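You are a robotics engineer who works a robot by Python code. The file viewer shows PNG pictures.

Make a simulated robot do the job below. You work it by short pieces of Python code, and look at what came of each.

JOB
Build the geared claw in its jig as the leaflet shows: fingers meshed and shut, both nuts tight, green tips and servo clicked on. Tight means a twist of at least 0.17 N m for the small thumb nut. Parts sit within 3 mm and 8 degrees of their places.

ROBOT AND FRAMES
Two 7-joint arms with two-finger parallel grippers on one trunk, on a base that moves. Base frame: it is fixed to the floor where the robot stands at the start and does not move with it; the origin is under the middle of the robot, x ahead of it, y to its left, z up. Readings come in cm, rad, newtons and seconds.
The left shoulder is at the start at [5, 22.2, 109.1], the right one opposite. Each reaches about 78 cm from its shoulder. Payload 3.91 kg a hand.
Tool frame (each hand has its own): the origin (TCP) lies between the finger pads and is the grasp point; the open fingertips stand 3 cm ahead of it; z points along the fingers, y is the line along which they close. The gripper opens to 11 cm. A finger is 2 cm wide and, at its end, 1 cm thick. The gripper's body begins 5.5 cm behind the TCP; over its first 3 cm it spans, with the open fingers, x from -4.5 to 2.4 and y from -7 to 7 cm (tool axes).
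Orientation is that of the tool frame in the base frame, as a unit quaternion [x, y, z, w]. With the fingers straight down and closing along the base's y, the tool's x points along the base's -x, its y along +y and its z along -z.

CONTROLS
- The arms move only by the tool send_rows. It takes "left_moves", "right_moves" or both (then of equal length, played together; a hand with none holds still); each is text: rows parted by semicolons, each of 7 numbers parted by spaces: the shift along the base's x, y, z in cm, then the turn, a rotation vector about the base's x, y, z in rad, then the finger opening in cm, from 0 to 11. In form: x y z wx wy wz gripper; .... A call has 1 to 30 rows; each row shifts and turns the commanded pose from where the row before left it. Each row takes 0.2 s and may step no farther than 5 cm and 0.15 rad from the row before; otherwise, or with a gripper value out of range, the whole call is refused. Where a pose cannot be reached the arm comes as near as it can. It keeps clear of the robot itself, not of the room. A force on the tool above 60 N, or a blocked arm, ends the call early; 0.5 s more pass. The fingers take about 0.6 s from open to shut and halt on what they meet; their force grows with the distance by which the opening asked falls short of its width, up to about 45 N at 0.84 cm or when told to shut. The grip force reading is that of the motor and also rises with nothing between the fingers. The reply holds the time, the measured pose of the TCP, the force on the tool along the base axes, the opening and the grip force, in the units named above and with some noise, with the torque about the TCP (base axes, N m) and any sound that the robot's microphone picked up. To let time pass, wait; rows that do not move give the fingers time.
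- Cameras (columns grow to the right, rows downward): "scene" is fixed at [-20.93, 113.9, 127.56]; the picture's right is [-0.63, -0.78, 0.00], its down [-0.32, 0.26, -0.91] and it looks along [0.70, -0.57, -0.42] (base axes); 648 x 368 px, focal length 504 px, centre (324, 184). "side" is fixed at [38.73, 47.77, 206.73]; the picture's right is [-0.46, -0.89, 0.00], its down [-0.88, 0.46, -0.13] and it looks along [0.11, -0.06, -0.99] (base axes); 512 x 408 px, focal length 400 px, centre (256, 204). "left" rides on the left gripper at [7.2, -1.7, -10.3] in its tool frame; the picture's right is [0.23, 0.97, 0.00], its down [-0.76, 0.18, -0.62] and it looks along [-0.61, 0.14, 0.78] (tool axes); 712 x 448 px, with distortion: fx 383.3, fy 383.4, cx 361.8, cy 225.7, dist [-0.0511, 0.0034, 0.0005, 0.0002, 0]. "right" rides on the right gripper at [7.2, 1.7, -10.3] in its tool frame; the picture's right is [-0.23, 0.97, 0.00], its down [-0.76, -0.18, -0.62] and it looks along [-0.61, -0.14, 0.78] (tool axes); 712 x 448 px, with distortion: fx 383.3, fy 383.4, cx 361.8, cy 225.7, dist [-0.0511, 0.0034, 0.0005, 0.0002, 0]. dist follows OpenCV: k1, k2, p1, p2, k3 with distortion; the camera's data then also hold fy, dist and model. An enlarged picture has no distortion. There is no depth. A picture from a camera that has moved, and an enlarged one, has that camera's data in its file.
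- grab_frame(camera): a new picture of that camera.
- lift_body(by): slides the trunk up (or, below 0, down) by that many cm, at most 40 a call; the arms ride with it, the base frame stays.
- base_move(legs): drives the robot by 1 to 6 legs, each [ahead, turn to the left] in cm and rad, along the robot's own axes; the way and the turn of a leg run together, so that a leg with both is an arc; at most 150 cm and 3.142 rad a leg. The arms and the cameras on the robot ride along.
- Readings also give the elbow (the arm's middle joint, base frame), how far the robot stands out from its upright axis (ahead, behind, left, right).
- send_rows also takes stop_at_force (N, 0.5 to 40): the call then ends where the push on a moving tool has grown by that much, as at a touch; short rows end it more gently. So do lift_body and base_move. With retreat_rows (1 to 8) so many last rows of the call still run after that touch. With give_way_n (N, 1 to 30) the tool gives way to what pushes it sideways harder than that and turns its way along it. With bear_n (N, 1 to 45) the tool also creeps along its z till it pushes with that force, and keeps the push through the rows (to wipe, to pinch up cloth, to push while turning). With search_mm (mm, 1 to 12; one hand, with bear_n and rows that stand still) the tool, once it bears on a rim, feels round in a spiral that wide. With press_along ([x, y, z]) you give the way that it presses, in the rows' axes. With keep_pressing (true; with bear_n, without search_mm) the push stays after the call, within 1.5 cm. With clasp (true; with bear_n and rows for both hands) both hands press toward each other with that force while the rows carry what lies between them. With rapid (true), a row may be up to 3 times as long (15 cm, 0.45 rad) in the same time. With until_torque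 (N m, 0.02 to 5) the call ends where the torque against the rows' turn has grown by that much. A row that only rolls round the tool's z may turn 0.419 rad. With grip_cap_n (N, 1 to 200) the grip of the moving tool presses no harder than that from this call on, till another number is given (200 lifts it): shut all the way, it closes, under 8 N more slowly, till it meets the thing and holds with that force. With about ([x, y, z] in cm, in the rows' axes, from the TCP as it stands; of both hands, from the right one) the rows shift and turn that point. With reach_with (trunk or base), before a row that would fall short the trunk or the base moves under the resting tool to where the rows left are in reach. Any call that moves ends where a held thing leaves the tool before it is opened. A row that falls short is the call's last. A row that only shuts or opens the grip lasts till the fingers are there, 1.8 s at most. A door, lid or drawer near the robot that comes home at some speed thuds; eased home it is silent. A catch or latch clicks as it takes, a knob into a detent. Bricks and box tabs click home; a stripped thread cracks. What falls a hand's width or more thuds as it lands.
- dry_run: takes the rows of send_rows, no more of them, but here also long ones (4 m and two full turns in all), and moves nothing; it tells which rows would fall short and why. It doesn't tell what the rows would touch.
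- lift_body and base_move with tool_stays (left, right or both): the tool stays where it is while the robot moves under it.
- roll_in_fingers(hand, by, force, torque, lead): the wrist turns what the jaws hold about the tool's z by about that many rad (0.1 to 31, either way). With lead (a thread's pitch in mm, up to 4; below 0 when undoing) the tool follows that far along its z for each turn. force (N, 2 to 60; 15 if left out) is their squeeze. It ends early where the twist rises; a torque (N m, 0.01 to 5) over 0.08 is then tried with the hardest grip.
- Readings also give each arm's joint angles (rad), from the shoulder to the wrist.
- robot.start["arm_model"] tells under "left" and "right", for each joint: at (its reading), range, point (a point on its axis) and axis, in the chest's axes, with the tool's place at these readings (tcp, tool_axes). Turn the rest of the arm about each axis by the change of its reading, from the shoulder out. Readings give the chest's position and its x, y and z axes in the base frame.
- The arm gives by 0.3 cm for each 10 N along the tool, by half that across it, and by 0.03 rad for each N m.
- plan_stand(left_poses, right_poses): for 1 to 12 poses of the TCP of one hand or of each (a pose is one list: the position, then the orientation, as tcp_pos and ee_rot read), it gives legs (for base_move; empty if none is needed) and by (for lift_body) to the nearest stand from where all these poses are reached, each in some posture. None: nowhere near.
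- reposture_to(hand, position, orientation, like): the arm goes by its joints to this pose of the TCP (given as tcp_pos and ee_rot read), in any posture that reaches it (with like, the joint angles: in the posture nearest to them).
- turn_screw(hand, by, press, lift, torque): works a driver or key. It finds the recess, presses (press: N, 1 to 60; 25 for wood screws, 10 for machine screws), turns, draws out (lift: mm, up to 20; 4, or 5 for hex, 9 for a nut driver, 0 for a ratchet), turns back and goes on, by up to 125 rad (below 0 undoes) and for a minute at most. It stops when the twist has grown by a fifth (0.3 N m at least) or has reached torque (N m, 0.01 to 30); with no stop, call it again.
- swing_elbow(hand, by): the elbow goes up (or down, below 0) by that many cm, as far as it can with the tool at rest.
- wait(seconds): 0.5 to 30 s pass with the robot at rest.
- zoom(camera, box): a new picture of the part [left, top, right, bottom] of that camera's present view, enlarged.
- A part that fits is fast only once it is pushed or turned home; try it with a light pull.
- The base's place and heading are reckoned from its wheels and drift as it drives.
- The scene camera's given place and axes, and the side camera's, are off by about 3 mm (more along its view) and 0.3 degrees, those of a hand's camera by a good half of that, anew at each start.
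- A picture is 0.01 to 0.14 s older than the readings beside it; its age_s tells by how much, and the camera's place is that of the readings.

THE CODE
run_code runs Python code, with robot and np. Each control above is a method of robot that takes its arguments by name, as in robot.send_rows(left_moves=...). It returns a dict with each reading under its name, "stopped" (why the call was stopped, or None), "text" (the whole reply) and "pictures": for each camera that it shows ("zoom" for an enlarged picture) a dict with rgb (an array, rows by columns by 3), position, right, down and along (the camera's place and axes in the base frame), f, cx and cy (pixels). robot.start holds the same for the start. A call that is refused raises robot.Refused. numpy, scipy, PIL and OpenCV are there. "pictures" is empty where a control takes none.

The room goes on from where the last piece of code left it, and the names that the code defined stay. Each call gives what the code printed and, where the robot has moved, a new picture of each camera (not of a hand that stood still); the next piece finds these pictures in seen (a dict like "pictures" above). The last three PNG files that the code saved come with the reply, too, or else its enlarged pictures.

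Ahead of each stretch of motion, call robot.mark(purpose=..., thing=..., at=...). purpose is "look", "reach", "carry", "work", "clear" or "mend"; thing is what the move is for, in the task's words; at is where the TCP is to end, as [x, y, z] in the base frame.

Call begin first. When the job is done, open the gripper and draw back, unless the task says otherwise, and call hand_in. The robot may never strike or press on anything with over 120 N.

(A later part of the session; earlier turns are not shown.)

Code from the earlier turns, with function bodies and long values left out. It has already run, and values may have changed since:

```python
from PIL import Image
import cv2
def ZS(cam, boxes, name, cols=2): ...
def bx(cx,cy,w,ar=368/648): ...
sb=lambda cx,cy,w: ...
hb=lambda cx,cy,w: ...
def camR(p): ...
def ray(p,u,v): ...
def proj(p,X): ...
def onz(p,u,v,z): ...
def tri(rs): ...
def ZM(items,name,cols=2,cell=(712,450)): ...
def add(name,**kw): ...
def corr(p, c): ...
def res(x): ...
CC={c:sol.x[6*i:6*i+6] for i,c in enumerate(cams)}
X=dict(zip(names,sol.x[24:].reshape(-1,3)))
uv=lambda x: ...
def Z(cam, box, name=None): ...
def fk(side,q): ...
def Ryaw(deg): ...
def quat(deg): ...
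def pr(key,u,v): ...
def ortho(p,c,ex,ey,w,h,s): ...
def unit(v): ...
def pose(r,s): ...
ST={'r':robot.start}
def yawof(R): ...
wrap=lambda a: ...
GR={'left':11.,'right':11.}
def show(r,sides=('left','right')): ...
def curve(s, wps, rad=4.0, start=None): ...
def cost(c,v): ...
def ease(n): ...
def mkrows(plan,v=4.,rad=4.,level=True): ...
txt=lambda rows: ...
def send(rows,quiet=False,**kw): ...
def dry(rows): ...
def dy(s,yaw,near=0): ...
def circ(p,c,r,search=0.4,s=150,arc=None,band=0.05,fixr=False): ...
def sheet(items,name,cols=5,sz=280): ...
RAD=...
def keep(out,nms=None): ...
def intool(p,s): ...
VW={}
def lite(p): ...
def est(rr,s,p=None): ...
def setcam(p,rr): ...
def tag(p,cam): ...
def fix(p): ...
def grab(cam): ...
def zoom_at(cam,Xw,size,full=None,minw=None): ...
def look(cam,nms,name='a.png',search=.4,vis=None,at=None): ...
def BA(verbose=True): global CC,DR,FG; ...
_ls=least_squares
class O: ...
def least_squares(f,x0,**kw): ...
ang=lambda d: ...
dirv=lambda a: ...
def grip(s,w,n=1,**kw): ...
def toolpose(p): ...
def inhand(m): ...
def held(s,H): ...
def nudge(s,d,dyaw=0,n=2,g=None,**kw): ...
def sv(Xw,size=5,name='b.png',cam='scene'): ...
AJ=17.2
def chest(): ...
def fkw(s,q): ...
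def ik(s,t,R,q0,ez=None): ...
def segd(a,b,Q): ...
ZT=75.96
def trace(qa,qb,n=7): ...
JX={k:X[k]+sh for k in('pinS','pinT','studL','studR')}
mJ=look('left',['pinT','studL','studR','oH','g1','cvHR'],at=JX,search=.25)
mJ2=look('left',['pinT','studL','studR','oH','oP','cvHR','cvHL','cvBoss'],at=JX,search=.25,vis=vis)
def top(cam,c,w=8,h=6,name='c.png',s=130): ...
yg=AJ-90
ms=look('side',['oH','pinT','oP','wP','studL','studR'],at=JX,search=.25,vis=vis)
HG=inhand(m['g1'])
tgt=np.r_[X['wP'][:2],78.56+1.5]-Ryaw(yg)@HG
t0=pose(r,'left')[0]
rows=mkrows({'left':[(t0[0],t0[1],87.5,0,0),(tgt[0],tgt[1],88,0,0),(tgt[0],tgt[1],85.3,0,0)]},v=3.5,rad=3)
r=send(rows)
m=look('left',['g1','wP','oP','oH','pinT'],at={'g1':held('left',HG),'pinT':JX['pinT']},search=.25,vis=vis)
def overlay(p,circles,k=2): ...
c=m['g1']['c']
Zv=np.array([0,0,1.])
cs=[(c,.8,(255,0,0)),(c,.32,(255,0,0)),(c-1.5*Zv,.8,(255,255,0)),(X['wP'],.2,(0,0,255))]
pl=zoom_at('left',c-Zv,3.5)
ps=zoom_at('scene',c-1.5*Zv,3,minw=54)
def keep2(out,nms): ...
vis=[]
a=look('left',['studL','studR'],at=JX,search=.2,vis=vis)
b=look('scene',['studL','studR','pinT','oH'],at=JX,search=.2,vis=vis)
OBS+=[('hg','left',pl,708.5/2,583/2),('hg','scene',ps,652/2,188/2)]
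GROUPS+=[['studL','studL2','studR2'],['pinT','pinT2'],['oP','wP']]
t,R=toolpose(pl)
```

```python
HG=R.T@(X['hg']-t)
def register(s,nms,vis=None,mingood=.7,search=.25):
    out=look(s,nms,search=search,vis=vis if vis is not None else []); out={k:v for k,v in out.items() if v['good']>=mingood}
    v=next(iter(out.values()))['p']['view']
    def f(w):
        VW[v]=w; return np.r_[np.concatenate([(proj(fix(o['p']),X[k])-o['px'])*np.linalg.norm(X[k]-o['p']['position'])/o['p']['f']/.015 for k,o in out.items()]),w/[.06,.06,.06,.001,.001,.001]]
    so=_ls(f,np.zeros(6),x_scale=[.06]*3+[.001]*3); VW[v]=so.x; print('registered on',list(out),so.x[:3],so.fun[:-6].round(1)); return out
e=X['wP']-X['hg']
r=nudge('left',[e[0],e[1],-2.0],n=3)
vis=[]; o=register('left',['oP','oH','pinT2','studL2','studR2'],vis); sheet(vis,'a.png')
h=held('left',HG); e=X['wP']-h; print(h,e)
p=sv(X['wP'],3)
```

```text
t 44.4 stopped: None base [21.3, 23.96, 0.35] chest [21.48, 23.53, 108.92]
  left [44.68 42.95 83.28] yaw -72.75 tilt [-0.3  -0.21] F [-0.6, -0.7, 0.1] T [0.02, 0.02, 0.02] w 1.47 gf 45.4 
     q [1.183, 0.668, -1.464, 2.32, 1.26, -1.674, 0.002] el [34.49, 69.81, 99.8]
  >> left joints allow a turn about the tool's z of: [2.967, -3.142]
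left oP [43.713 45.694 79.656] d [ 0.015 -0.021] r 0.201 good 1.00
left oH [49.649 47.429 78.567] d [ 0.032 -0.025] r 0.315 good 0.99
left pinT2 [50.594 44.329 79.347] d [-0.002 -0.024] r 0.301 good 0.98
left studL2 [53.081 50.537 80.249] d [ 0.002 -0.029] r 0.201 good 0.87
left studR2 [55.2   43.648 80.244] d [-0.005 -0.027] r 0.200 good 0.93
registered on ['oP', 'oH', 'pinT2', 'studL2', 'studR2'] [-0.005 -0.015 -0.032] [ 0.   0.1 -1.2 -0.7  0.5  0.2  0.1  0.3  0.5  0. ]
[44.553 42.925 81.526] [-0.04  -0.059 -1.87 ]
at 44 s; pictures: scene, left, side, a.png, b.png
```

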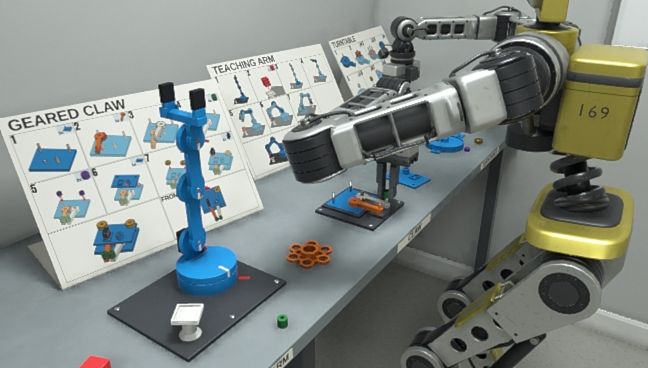

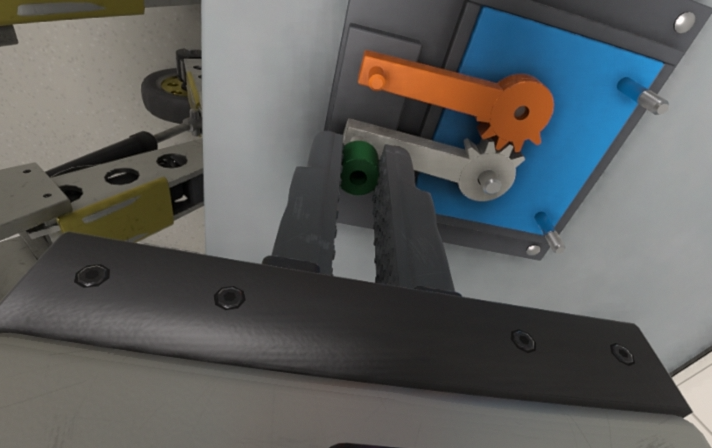

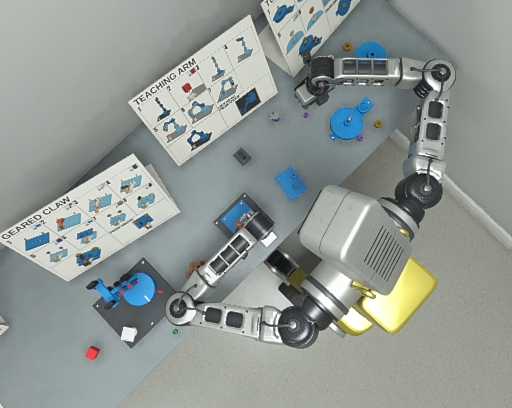

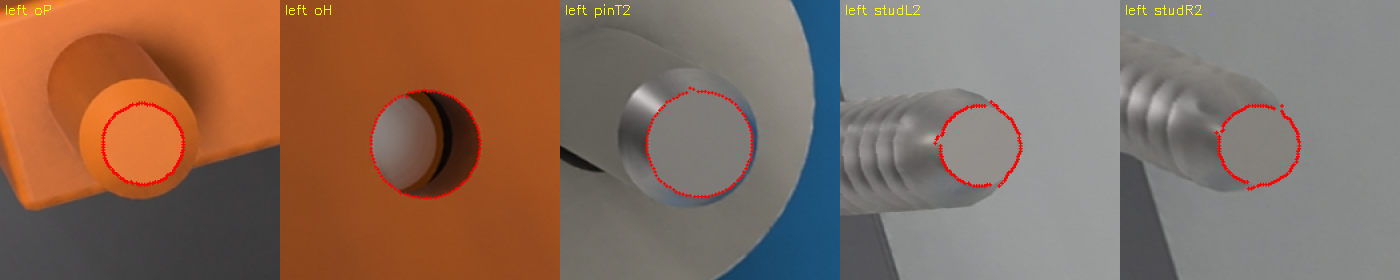

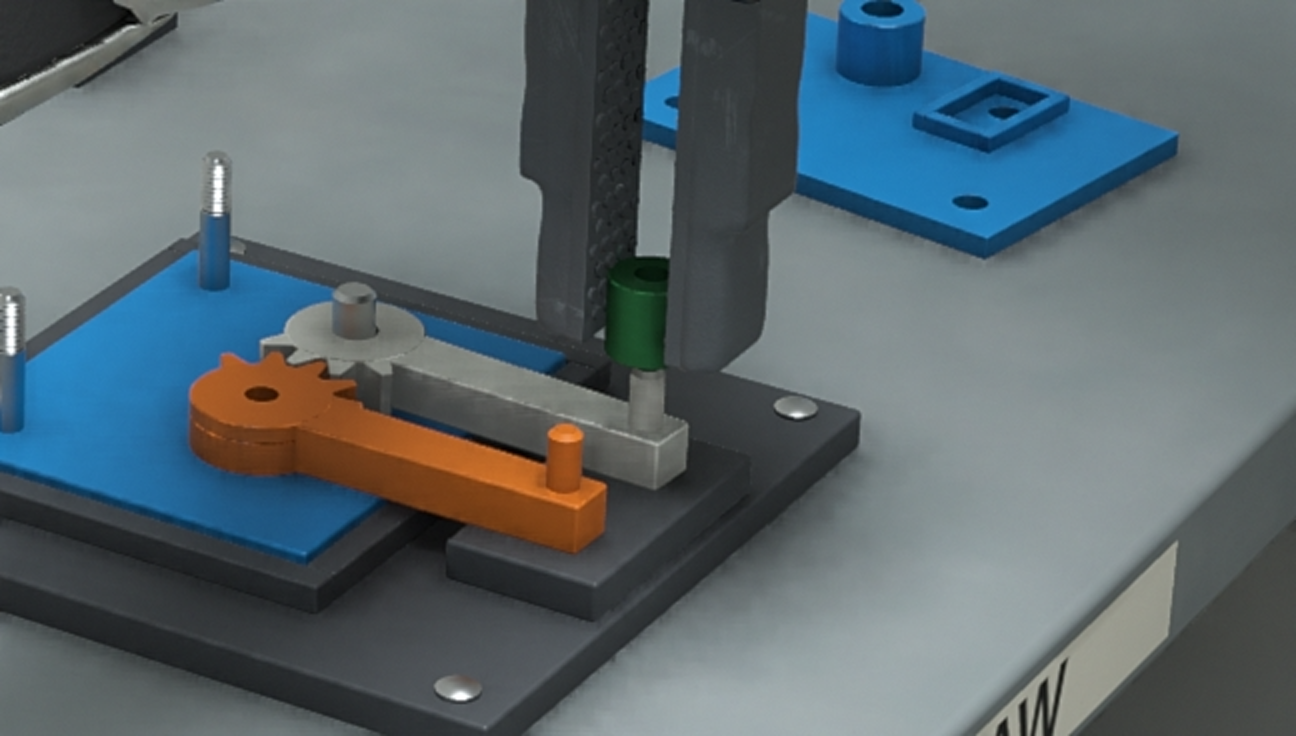

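```python
robot.mark(purpose='work',thing='green tip',at=[float(X['wP'][0]),float(X['wP'][1]),81.8])
r=send({'left':[[e[0],e[1],-0.2,0,0,0,0]]+[[0,0,-0.2,0,0,0,0]]*9},stop_at_force=22)
vis=[]; o=register('left',['oH','pinT2','studL2','studR2'],vis)
h=held('left',HG); print(h)
m=look('left',['g1','oP'],at={'g1':h},search=.3,vis=vis); sheet(vis,'a.png',6,230)
p=sv(X['wP'],3)
```

```text
t 46.6 stopped: None base [21.3, 23.96, 0.35] chest [21.43, 23.5, 108.94]
  left [44.59 42.84 81.79] yaw -72.85 tilt [ 0.09 -0.07] F [-0.7, 4.4, 18.6] T [0.16, 0.0, 0.02] w 1.47 gf 45.2 
     q [1.154, 0.667, -1.492, 2.306, 1.204, -1.649, -0.005] el [34.04, 69.74, 99.16]
  >> left joints allow a turn about the tool's z of: [3.142, -3.142]
  >> heard: snap
left oH [49.637 47.406 78.567] d [ 0.021 -0.047] r 0.315 good 1.00
left pinT2 [50.585 44.309 79.347] d [-0.01  -0.043] r 0.301 good 0.81
left studL2 [53.068 50.511 80.249] d [-0.011 -0.055] r 0.200 good 0.89
left studR2 [55.193 43.625 80.244] d [-0.012 -0.05 ] r 0.201 good 0.89
registered on ['oH', 'pinT2', 'studL2', 'studR2'] [ 0.01  -0.025 -0.047] [-1.1 -0.6  0.4  0.3  0.3  0.3  0.4 -0.2]
[44.56  42.793 80.08 ]
left g1 [44.563 42.792 80.08 ] d [ 0.003 -0.001] r 0.324 good 1.00
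left oP [43.713 45.652 79.656] d [ 0.016 -0.063] r 0.201 good 1.00
at 47 s; pictures: scene, left, side, a.png, b.png
```

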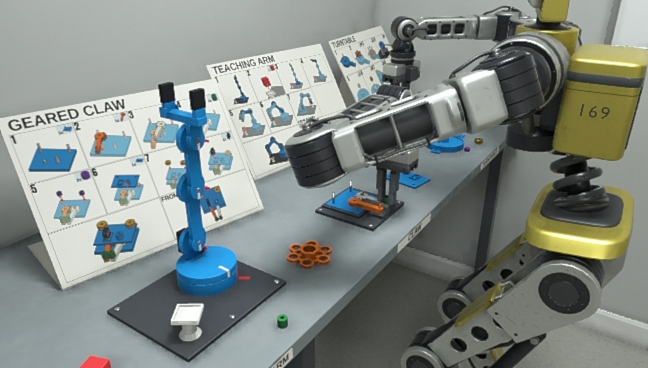

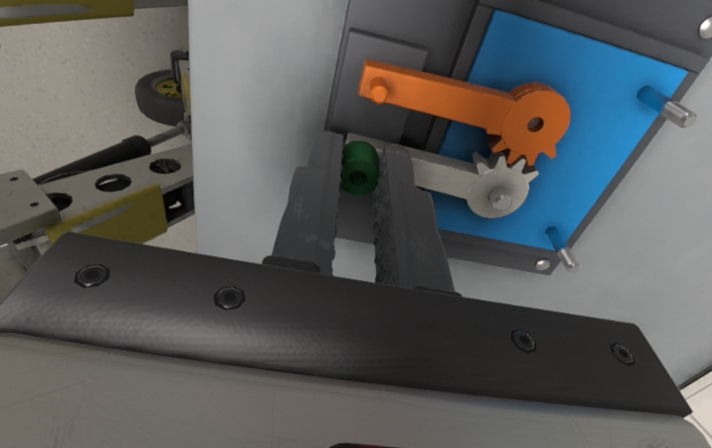

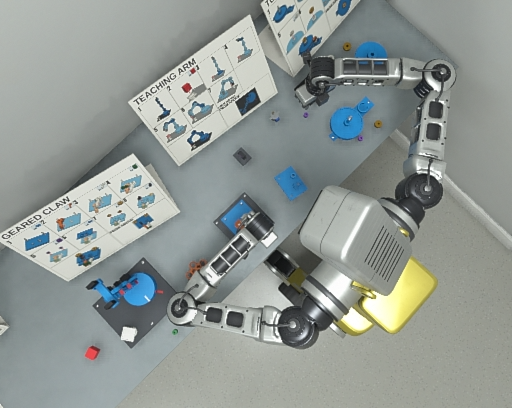

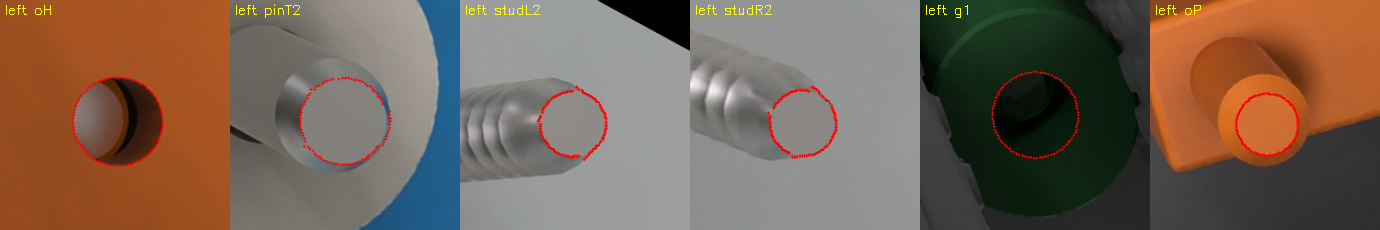

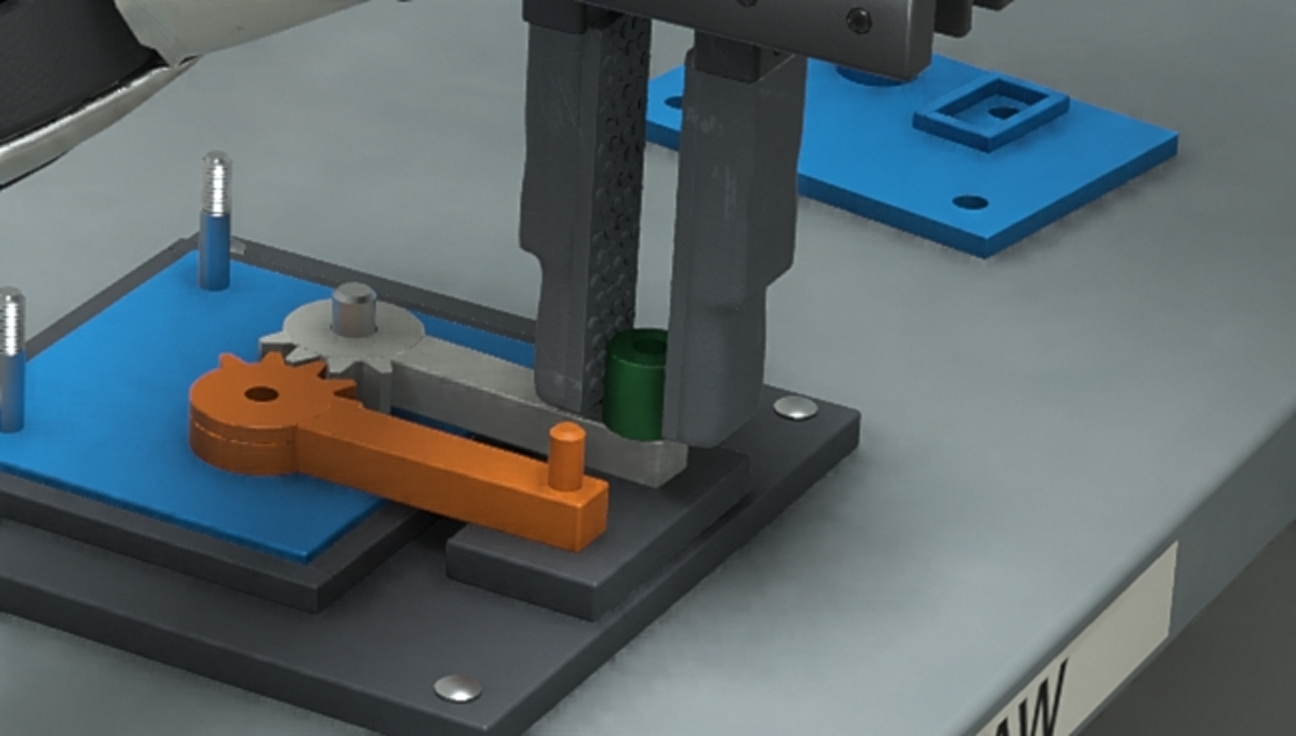

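```python
AJ=ang(X['studL2']-X['studR2'])-90; print(AJ)
goal=X['pinT2']+6.21*dirv(AJ+180-7.1); e=goal-h+[0,0.05,0]; da=np.radians(wrap(ang(goal-X['pinT2'])-ang(h-X['pinT2'])))
robot.mark(purpose='work',thing='white finger',at=[float(goal[0]),float(goal[1]),81.9])
r=send({'left':[[0,0,0.4,0,0,0,0],[0,0,0.33,0,0,0,0]]+[[e[0]/3,e[1]/3,0,0,0,da/3,0]]*3})
vis=[]; o=register('left',['oH','pinT2','studL2','studR2'],vis)
h=held('left',HG); print(h,goal-h,'inward',wrap(AJ+180-ang(h-X['pinT2'])))
m=look('left',['g1','oP'],at={'g1':h},search=.6,vis=vis); sheet(vis,'a.png',6,230)
print('orange inward',wrap(ang(m['oP']['c']-X['oH'])-AJ-180))
p=sv(X['wP'],3)
```

```text
17.145665427084964
t 48.0 stopped: None base [21.3, 23.96, 0.35] chest [21.48, 23.53, 108.92]
  left [44.6  43.34 81.88] yaw -76.76 tilt [-0.14 -0.18] F [0.2, 0.0, -1.0] T [0.0, 0.0, -0.03] w 1.47 gf 44.4 
     q [1.161, 0.693, -1.492, 2.314, 1.216, -1.641, -0.089] el [33.54, 70.12, 99.28]
  >> left joints allow a turn about the tool's z of: [2.967, -3.142]
left oH [49.662 47.453 78.567] d [ 0.046 -0.001] r 0.314 good 1.00
left pinT2 [50.626 44.349 79.347] d [ 0.031 -0.003] r 0.300 good 0.84
left studL2 [53.111 50.532 80.249] d [ 0.032 -0.034] r 0.200 good 0.90
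left studR2 [55.217 43.665 80.244] d [ 0.012 -0.01 ] r 0.200 good 0.91
registered on ['oH', 'pinT2', 'studL2', 'studR2'] [-0.048 -0.012 -0.06 ] [-1.1  0.7  0.   0.2  0.4 -0.7  0.5 -0.1]
[44.434 43.348 80.171] [ 0.046 -0.079 -0.824] inward 7.888227134089902
left g1 [44.437 43.346 80.171] d [ 0.003 -0.002] r 0.324 good 0.99
left oP [43.898 45.133 79.656] d [ 0.2   -0.582] r 0.201 good 1.00
orange inward 4.945667087858055
at 48 s; pictures: scene, left, side, a.png, b.png
```

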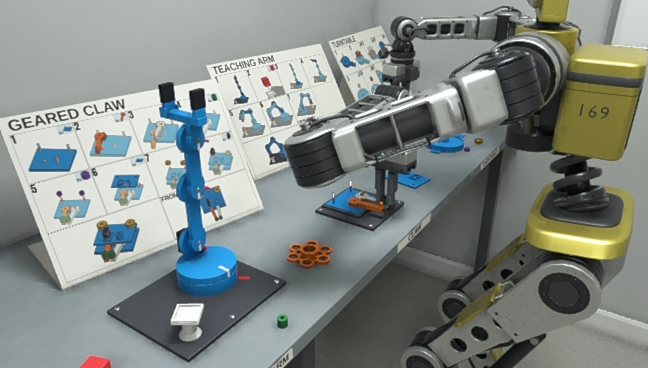

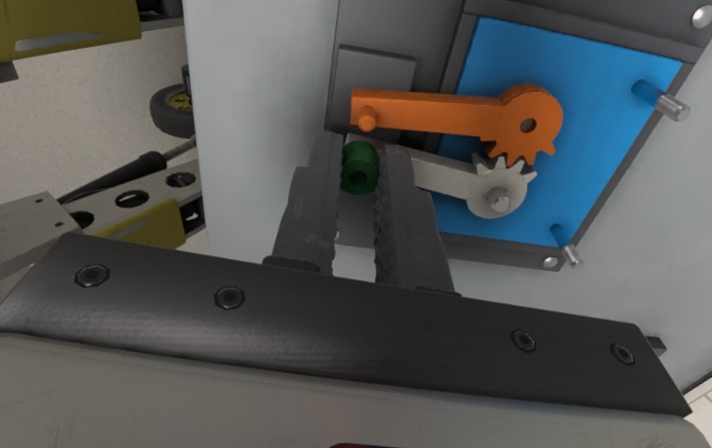

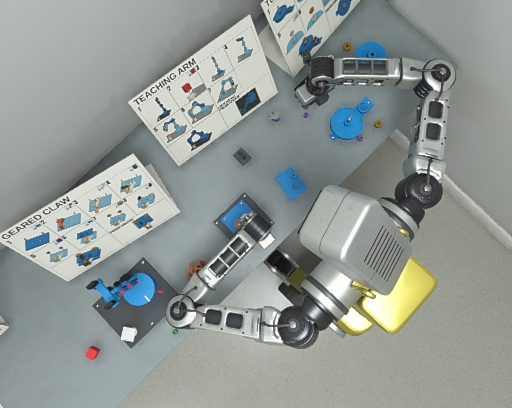

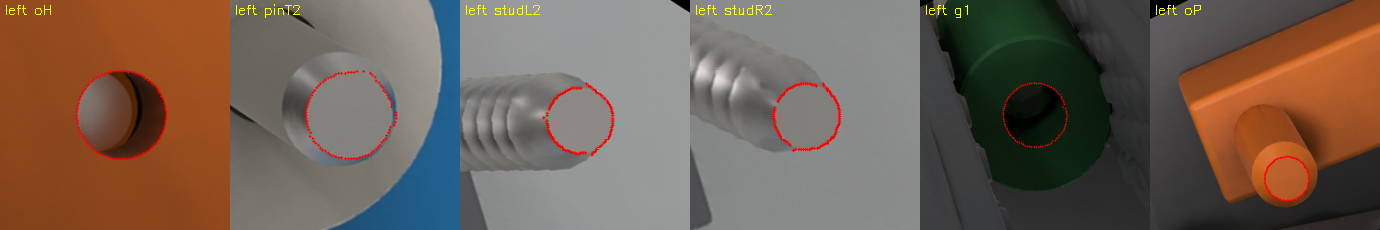

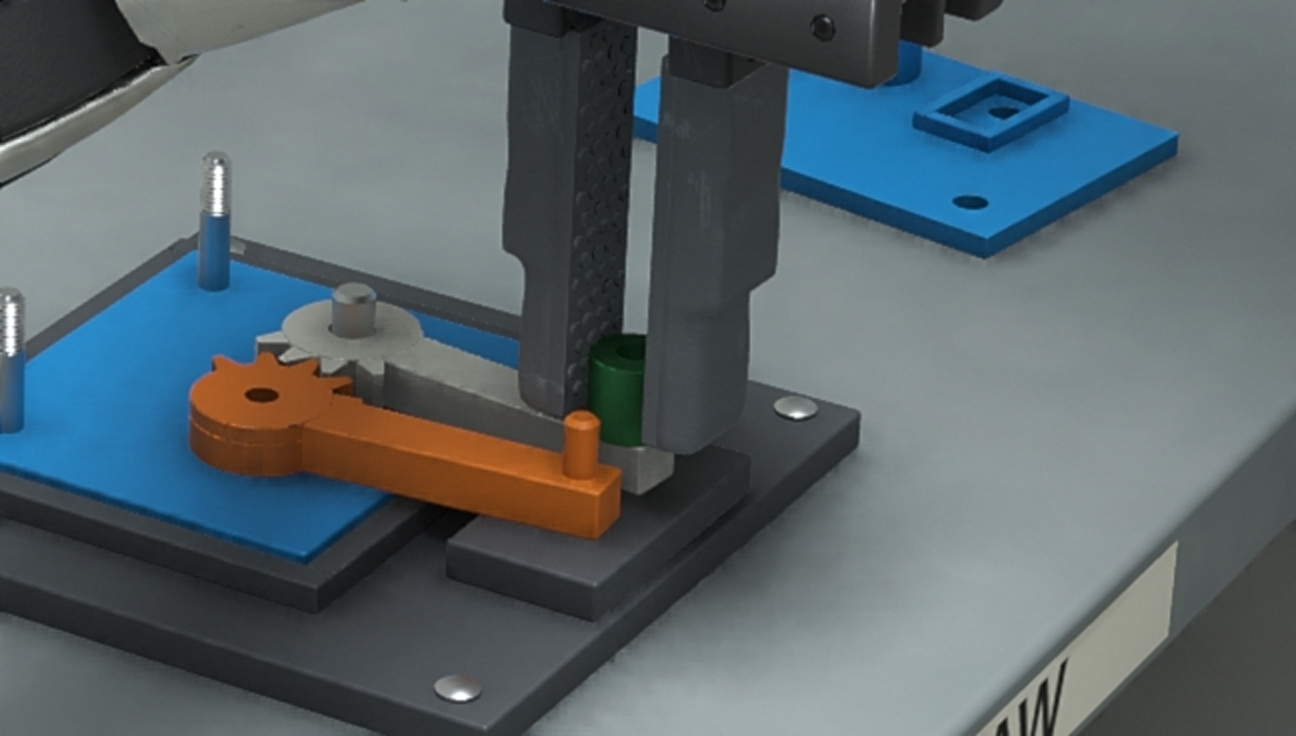

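```python
X['oP3']=m['oP']['c'].copy(); RAD['oP3']=.2
robot.mark(purpose='clear',thing='green tip',at=[44.5,43.3,88])
r=send({'left':[[0.03,-0.06,-0.08,0,0,0,0],[0,0,0,0,0,0,2.6]]},quiet=True)
t0=pose(r,'left')[0]; g=X['g2']; d=dy('left',yg+5)
rows=mkrows({'left':[(t0[0],t0[1],88,0,2.8),(41.5,63,89,d/2,3),(g[0],g[1],87.5,d,3),(g[0],g[1],ZT+3.5,d,3)]},v=4,rad=4); dry(rows)
```

```text
16 rows: every row is in reach
at 49 s; pictures: scene, left, side
```

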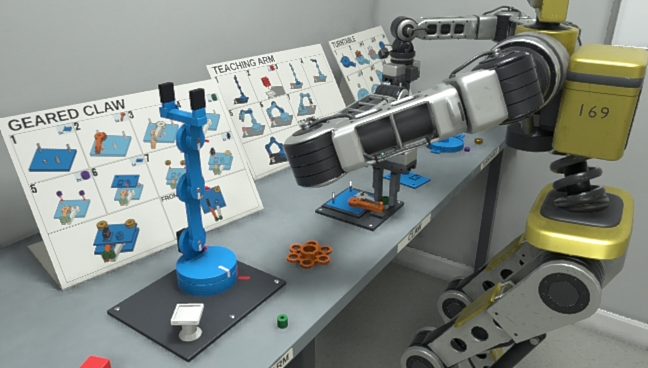

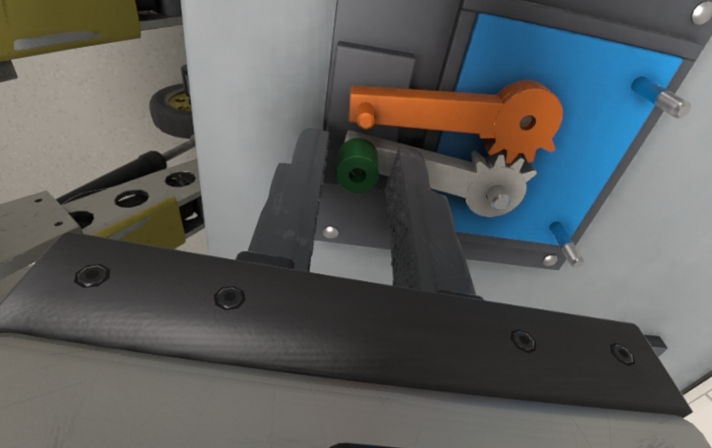

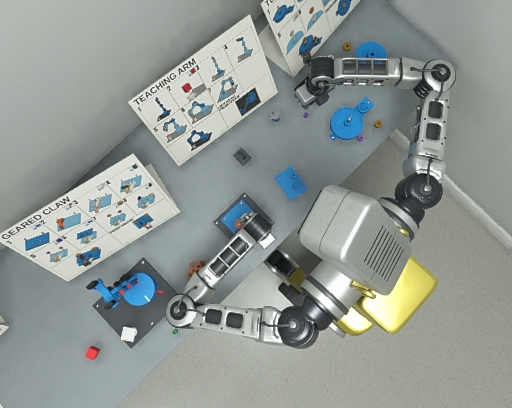

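```python
def drypath(s,pts):
    t=pose(ST['r'],s)[0]; P_=np.array([np.r_[t,0]]+[np.array(p,float) for p in pts]); D=np.diff(P_,axis=0)
    dry({s:[[*x[:3],0,0,np.radians(x[3]),GR[s]] for x in D]})
drypath('left',[(t0[0],t0[1],88,0),(41.5,63,89,4),(g[0],g[1],87.5,9),(g[0],g[1],79.5,9),(g[0],g[1],87.5,9),(41.5,63,89,9),(43.9,45.1,88,9),(43.9,45.1,81.2,9)])
robot.mark(purpose='reach',thing='green tip',at=[float(g[0]),float(g[1]),ZT+3.5])
r=send(rows)
vis=[]; m=look('left',['g2'],vis=vis); H0=inhand(m['g2']); print(H0)
X['wT']=np.r_[44.46,43.29,80.06]; RAD['wT']=.324
ms=look('side',['oP3','wT','pinT2','studL2','studR2'],search=.25,vis=vis); sheet(vis,'a.png',6,230)
```

```text
8 rows: every row is in reach
t 52.3 stopped: None base [21.3, 23.96, 0.35] chest [21.41, 23.6, 108.81]
  left [28.78 80.73 79.44] yaw -68.08 tilt [ 0.09 -0.06] F [0.4, -0.4, 0.1] T [0.01, -0.01, 0.01] w 2.86 gf 0.0 
     q [1.065, 1.817, -1.531, 1.894, 1.546, -1.103, -1.45] el [4.36, 72.22, 111.06]
  >> left joints allow a turn about the tool's z of: [1.571, -4.363]
left g2 [28.824 80.672 77.446] d [ 0.019 -0.02 ] r 0.324 good 1.00
[-0.085  0.098  2.005]
side oP3 [43.887 45.12  79.656] d [-0.01  -0.013] r 0.201 good 0.94
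side wT [44.488 43.264 80.06 ] d [ 0.028 -0.026] r 0.324 good 0.72
side pinT2 [50.584 44.365 79.347] d [-0.012  0.013] r 0.316 good 0.84
side studL2 [53.064 50.578 80.249] d [-0.015  0.012] r 0.217 good 0.90
side studR2 [55.189 43.692 80.244] d [-0.016  0.017] r 0.212 good 0.83
at 52 s; pictures: scene, left, side, a.png
```

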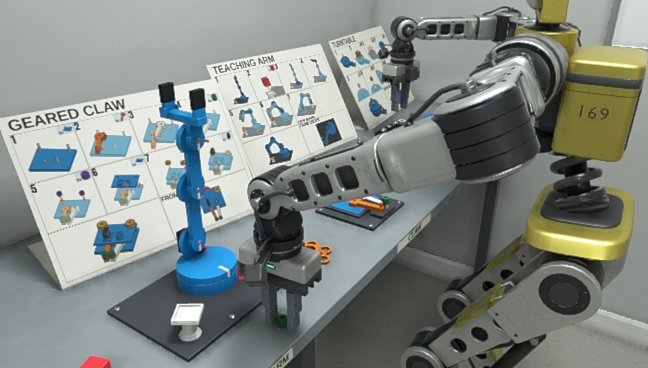

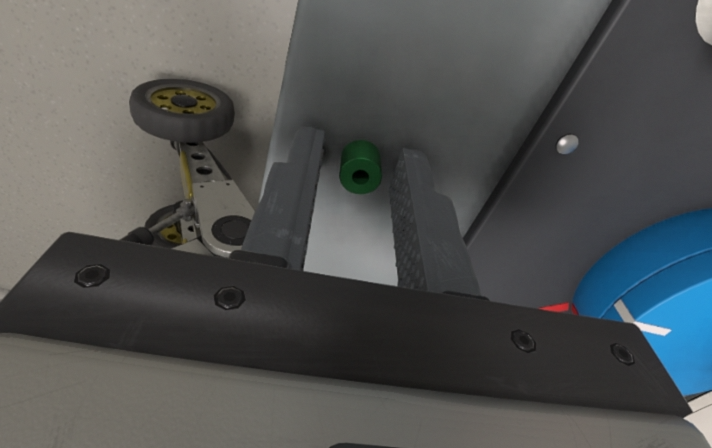

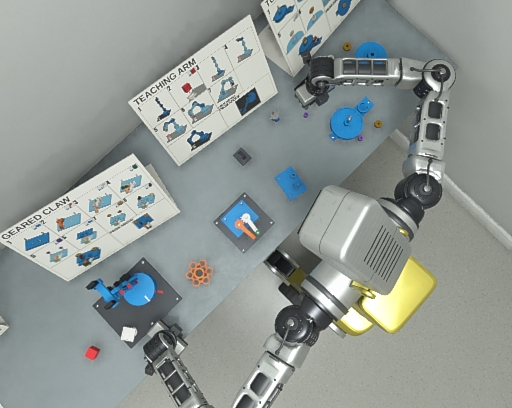

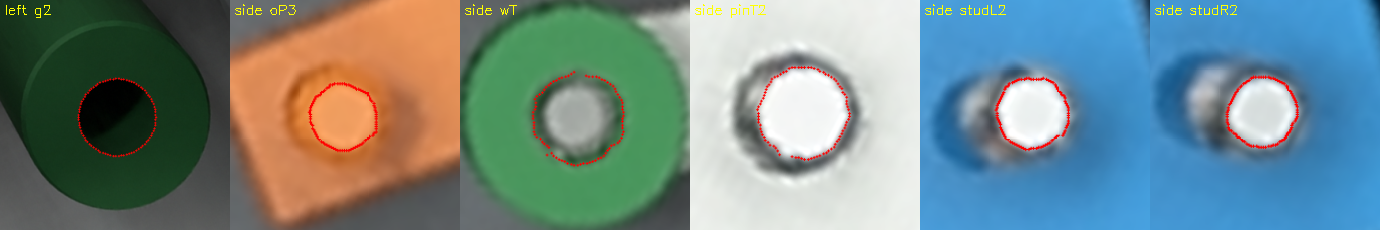

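```python
def inhand2(m,xfix,rtrue):
    s=m['p']['cam']; c=corr(intool(m['p'],s),CC[s])['position']; h=inhand(m)
    a=c+(h-c)*(xfix-c[0])/(h[0]-c[0]); b=c+(h-c)*rtrue/m['r']; print('flat',h,'by x',a,'by size',b); return a,b
keep(m); r0=m['g2']['r']
r=grip('left',0)
vis=[]; m=look('left',['g2'],vis=vis); HG,_=inhand2(m['g2'],H0[0],r0)
tgt=np.r_[X['oP3'][:2],80.06]-Ryaw(yg+5)@HG
t0=pose(r,'left')[0]
rows=mkrows({'left':[(t0[0],t0[1],87.5,0,0),(41.5,63,89,0,0),(tgt[0],tgt[1],88.5,0,0),(tgt[0],tgt[1],tgt[2]+2.2,0,0)]},v=4,rad=3.5); dry(rows)
robot.mark(purpose='carry',thing='green tip',at=[float(x) for x in tgt])
r=send(rows)
o=register('left',['oH','pinT2','studL2','studR2'],vis)
h=held('left',HG); e=X['oP3']-h; print(h,e)
m=look('left',['g2'],at={'g2':h},search=.25,vis=vis); sheet(vis,'a.png',6,230)
cs=[(h,.8,(255,0,0)),(h,.32,(255,0,0)),(h-1.5*Zv,.8,(255,255,0)),(X['oP3'],.2,(0,0,255))]
ps=zoom_at('scene',h-1.5*Zv,3,minw=54); Image.fromarray(overlay(ps,cs)).save('b.png')
```

```text
t 52.8 stopped: None base [21.3, 23.96, 0.35] chest [21.41, 23.6, 108.81]
  left [28.75 80.74 79.44] yaw -68.08 tilt [ 0.09 -0.06] F [-0.6, -0.1, -0.4] T [0.01, -0.03, -0.03] w 1.45 gf 45.3 
     q [1.065, 1.819, -1.531, 1.894, 1.546, -1.103, -1.45] el [4.46, 72.25, 111.76]
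  >> left joints allow a turn about the tool's z of: [1.571, -4.363]
left g2 [28.714 80.633 77.446] d [-0.091 -0.059] r 0.325 good 1.00
flat [-0.118  0.014  2.015] by x [-0.085  0.007  1.959] by size [-0.099  0.01   1.982]
15 rows: every row is in reach
t 56.2 stopped: None base [21.3, 23.96, 0.35] chest [21.48, 23.62, 108.96]
  left [43.77 45.11 84.05] yaw -67.98 tilt [ 0.25 -0.03] F [0.2, -0.3, -0.7] T [0.03, 0.0, -0.01] w 1.45 gf 45.1 
     q [1.196, 0.768, -1.442, 2.37, 1.285, -1.663, 0.037] el [31.94, 71.5, 101.27]
  >> left joints allow a turn about the tool's z of: [2.967, -2.967]
left oH [49.669 47.459 78.567] d [0.053 0.005] r 0.316 good 1.00
left pinT2 [50.656 44.333 79.347] d [ 0.061 -0.019] r 0.309 good 0.70
left studL2 [53.135 50.559 80.249] d [ 0.056 -0.007] r 0.201 good 0.89
left studR2 [55.267 43.659 80.244] d [ 0.062 -0.016] r 0.201 good 0.87
registered on ['oH', 'pinT2', 'studL2', 'studR2'] [-0.029 -0.028 -0.001] [-0.7  0.6  0.  -0.5  0.4 -0.1  0.1 -0.1]
[43.773 45.017 82.096] [ 0.124  0.116 -2.44 ]
left g2 [43.773 45.017 82.096] d [-0. -0.] r 0.324 good 0.97
at 56 s; pictures: scene, left, side, a.png, b.png
```

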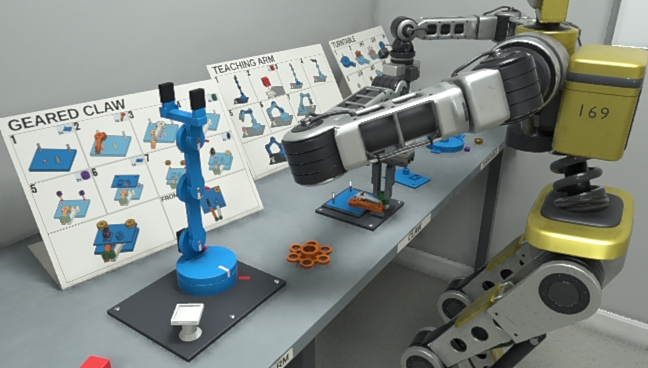

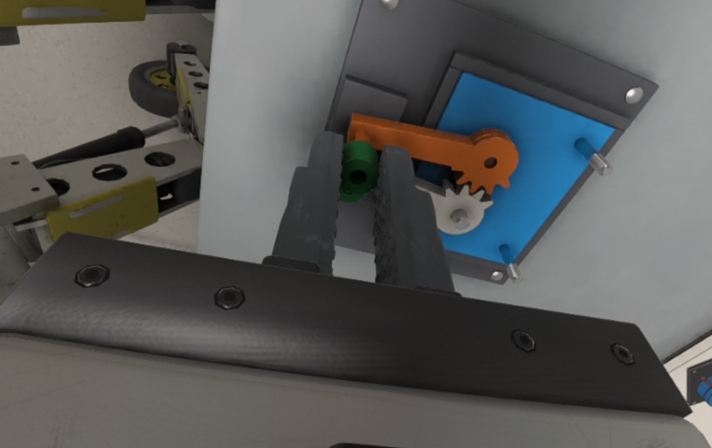

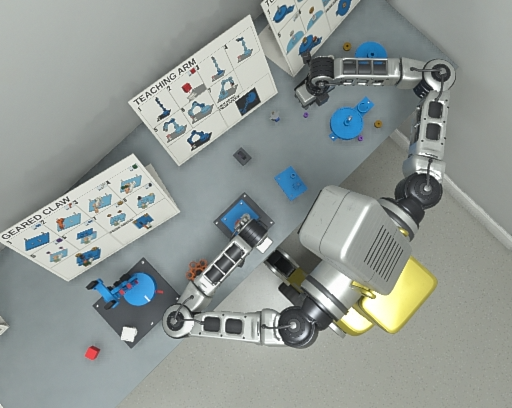

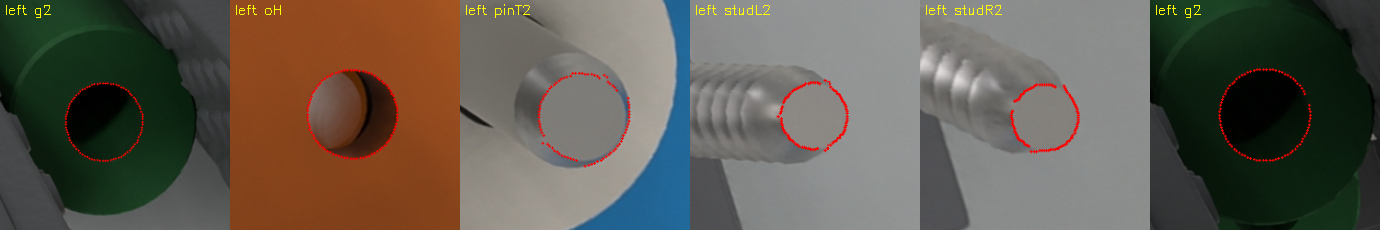

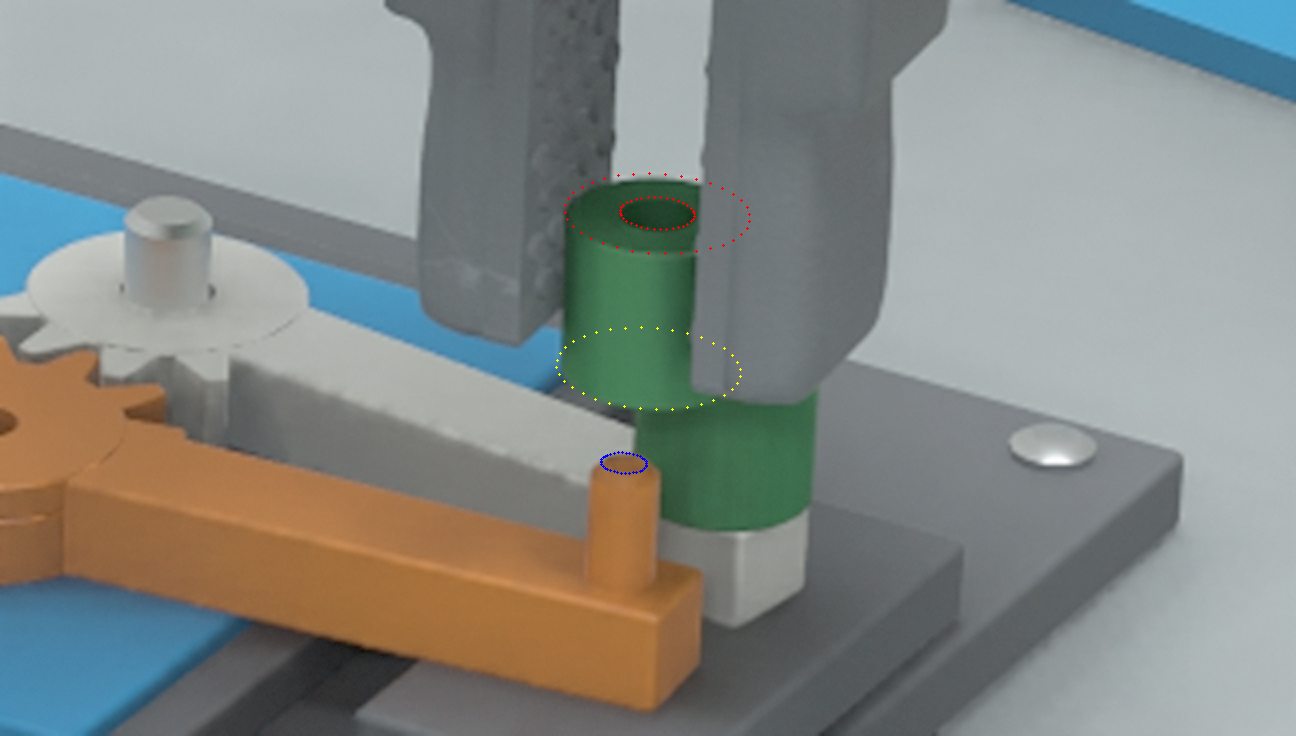

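```python
r=nudge('left',[e[0]*.8,e[1]*.8,-0.65])
vis=[]; o=register('left',['oH','pinT2','studL2','studR2'],vis)
h=held('left',HG); e=X['oP3']-h; print(h,e)
if np.linalg.norm(e[:2])<0.11:
    robot.mark(purpose='work',thing='green tip',at=[float(x) for x in tgt])
    dz=(h[2]-80.07+0.55)/10
    r=send({'left':[[e[0]*.8,e[1]*.8,-dz,0,0,0,0]]+[[0,0,-dz,0,0,0,0]]*9},stop_at_force=22)
    vis=[]; o=register('left',['oH','pinT2','studL2','studR2'],vis)
    h=held('left',HG); print(h,'orange inward',wrap(ang(h-X['oH'])-AJ-180))
    m=look('left',['g2','wT'],at={'g2':h},search=.3,vis=vis); sheet(vis,'a.png',6,230)
p=sv(X['oP3'],3)
```

```text
t 57.0 stopped: None base [21.3, 23.96, 0.35] chest [21.48, 23.62, 108.96]
  left [43.98 45.34 83.36] yaw -68.08 tilt [ 0.25 -0.03] F [-0.1, 0.4, 0.6] T [0.0, -0.01, -0.03] w 1.45 gf 45.1 
     q [1.182, 0.775, -1.452, 2.358, 1.264, -1.651, 0.021] el [31.93, 71.57, 100.81]
  >> left joints allow a turn about the tool's z of: [2.967, -3.142]
left oH [49.661 47.531 78.567] d [0.044 0.077] r 0.316 good 1.00
left pinT2 [50.646 44.402 79.347] d [0.051 0.05 ] r 0.307 good 0.73
left studL2 [53.141 50.63  80.249] d [0.062 0.064] r 0.202 good 0.89
left studR2 [55.263 43.727 80.244] d [0.058 0.052] r 0.201 good 0.87
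registered on ['oH', 'pinT2', 'studL2', 'studR2'] [-0.059  0.014  0.042] [-0.6  0.8  0.2 -0.4 -0.  -0.4  0.2 -0. ]
[43.949 45.2   81.413] [-0.051 -0.067 -1.757]
t 59.2 stopped: None base [21.3, 23.96, 0.35] chest [21.43, 23.59, 108.97]
  left [43.78 45.26 82.05] yaw -68.08 tilt [ 0.28 -0.19] F [-1.6, 0.6, 13.7] T [0.02, 0.02, -0.04] w 1.44 gf 44.8 
     q [1.152, 0.773, -1.478, 2.346, 1.211, -1.628, 0.014] el [31.78, 71.56, 99.93]
  >> left joints allow a turn about the tool's z of: [3.142, -3.142]
  >> heard: snap
left oH [49.623 47.457 78.567] d [0.007 0.003] r 0.317 good 1.00
left pinT2 [50.61  44.341 79.347] d [ 0.014 -0.012] r 0.303 good 0.79
left studL2 [53.112 50.576 80.249] d [0.033 0.01 ] r 0.202 good 0.89
left studR2 [54.961 43.68  80.244] d [-0.244  0.005] r 0.206 good 0.47
registered on ['oH', 'pinT2', 'studL2'] [ 0.007 -0.008  0.041] [ 0.2  0.3  0.2 -0.1 -0.3 -0.2]
[43.884 45.123 80.043] orange inward 4.984289032120728
left g2 [43.881 45.12  80.043] d [-0.004 -0.003] r 0.325 good 0.94
left wT [44.455 43.281 80.06 ] d [-0.005 -0.009] r 0.324 good 0.81
at 59 s; pictures: scene, left, side, a.png, b.png
```

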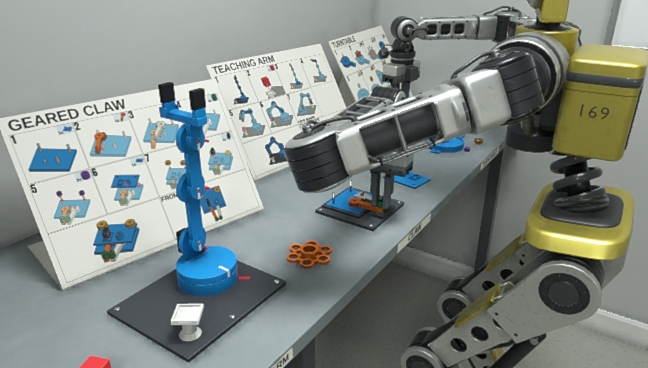

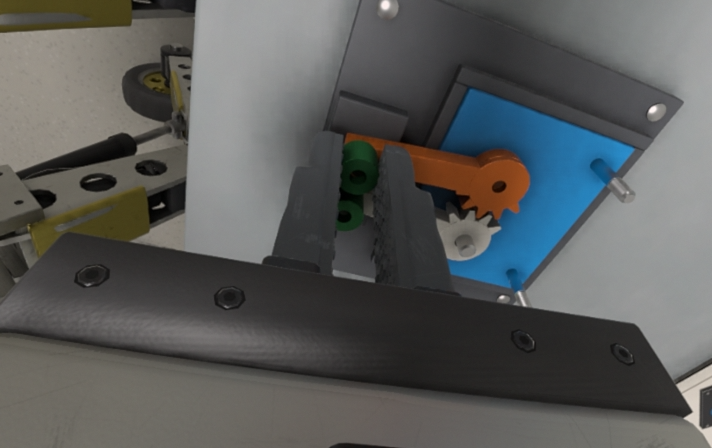

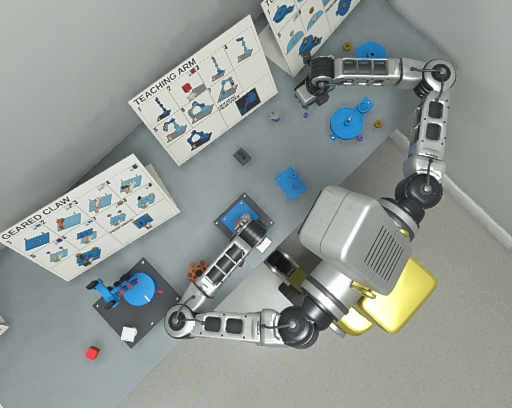

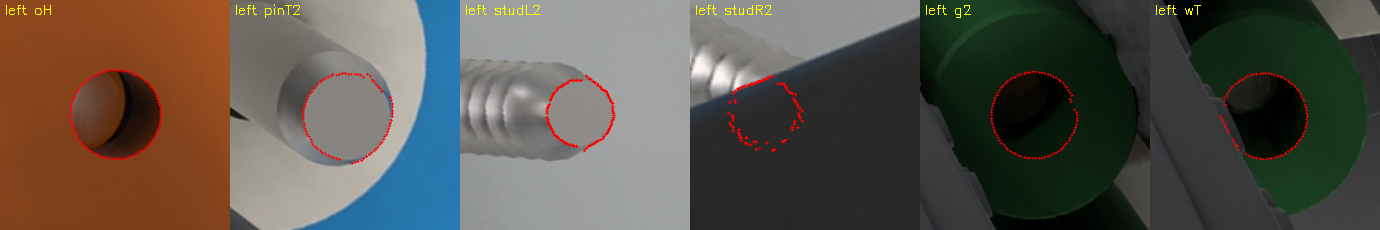

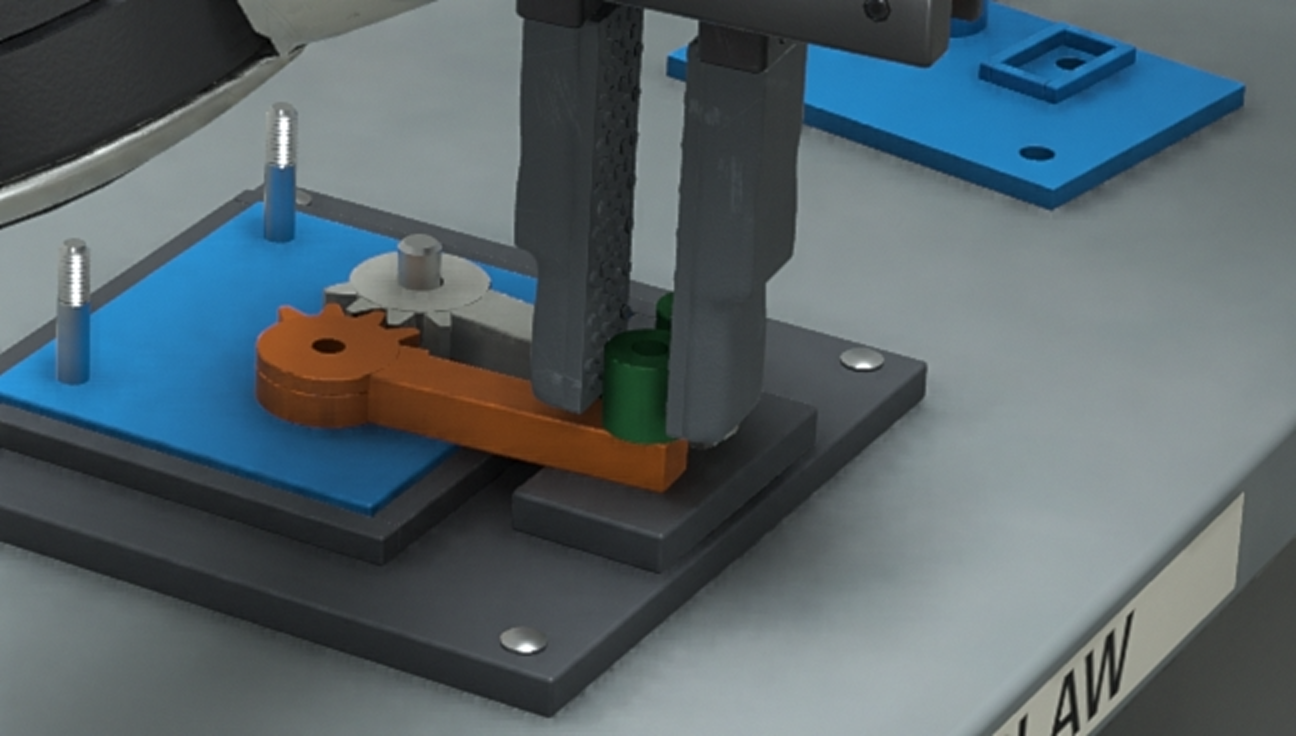

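```python
goal=X['oH']+6.2*dirv(AJ+180+7.2); e=goal-h; da=np.radians(2.2)
robot.mark(purpose='work',thing='orange finger',at=[float(goal[0]),float(goal[1]),82.1])
r=send({'left':[[0,0,0.33,0,0,0,0],[0,0,0.27,0,0,0,0]]+[[e[0]/2,e[1]/2,0,0,0,da/2,0]]*2})
vis=[]; o=register('left',['pinT2','studL2'],vis)
h=held('left',HG); print(h,goal-h,'orange inward',wrap(ang(h-X['oH'])-AJ-180))
m=look('left',['g2','wT','oH'],at={'g2':h},search=.3,vis=vis); sheet(vis,'a.png',6,230)
print('tip distance',np.linalg.norm((m['g2']['c']-m['wT']['c'])[:2]))
p=sv(X['oP3'],3)
```

```text
t 60.4 stopped: None base [21.3, 23.96, 0.35] chest [21.48, 23.62, 108.95]
  left [43.85 45.03 82.09] yaw -66.01 tilt [-0.15 -0.45] F [-0.6, 0.5, 0.7] T [0.03, 0.0, 0.01] w 1.44 gf 45.7 
     q [1.15, 0.766, -1.47, 2.34, 1.223, -1.632, 0.049] el [31.73, 71.2, 99.86]
  >> left joints allow a turn about the tool's z of: [3.142, -3.142]
left pinT2 [50.531 44.326 79.347] d [-0.065 -0.027] r 0.302 good 0.80
left studL2 [53.006 50.536 80.249] d [-0.073 -0.03 ] r 0.201 good 0.90
registered on ['pinT2', 'studL2'] [ 0.054  0.014 -0.011] [ 0.2 -0.2  0.   0.2]
[43.976 44.957 80.143] [-0.008 -0.059 -1.576] orange inward 6.72890668702405
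left g2 [43.972 44.954 80.143] d [-0.003 -0.003] r 0.325 good 0.99
left wT [44.446 43.224 80.06 ] d [-0.014 -0.066] r 0.325 good 0.73
left oH [49.636 47.42  78.567] d [ 0.019 -0.034] r 0.315 good 1.00
tip distance 1.793654991570792
at 60 s; pictures: scene, side, a.png, b.png
```

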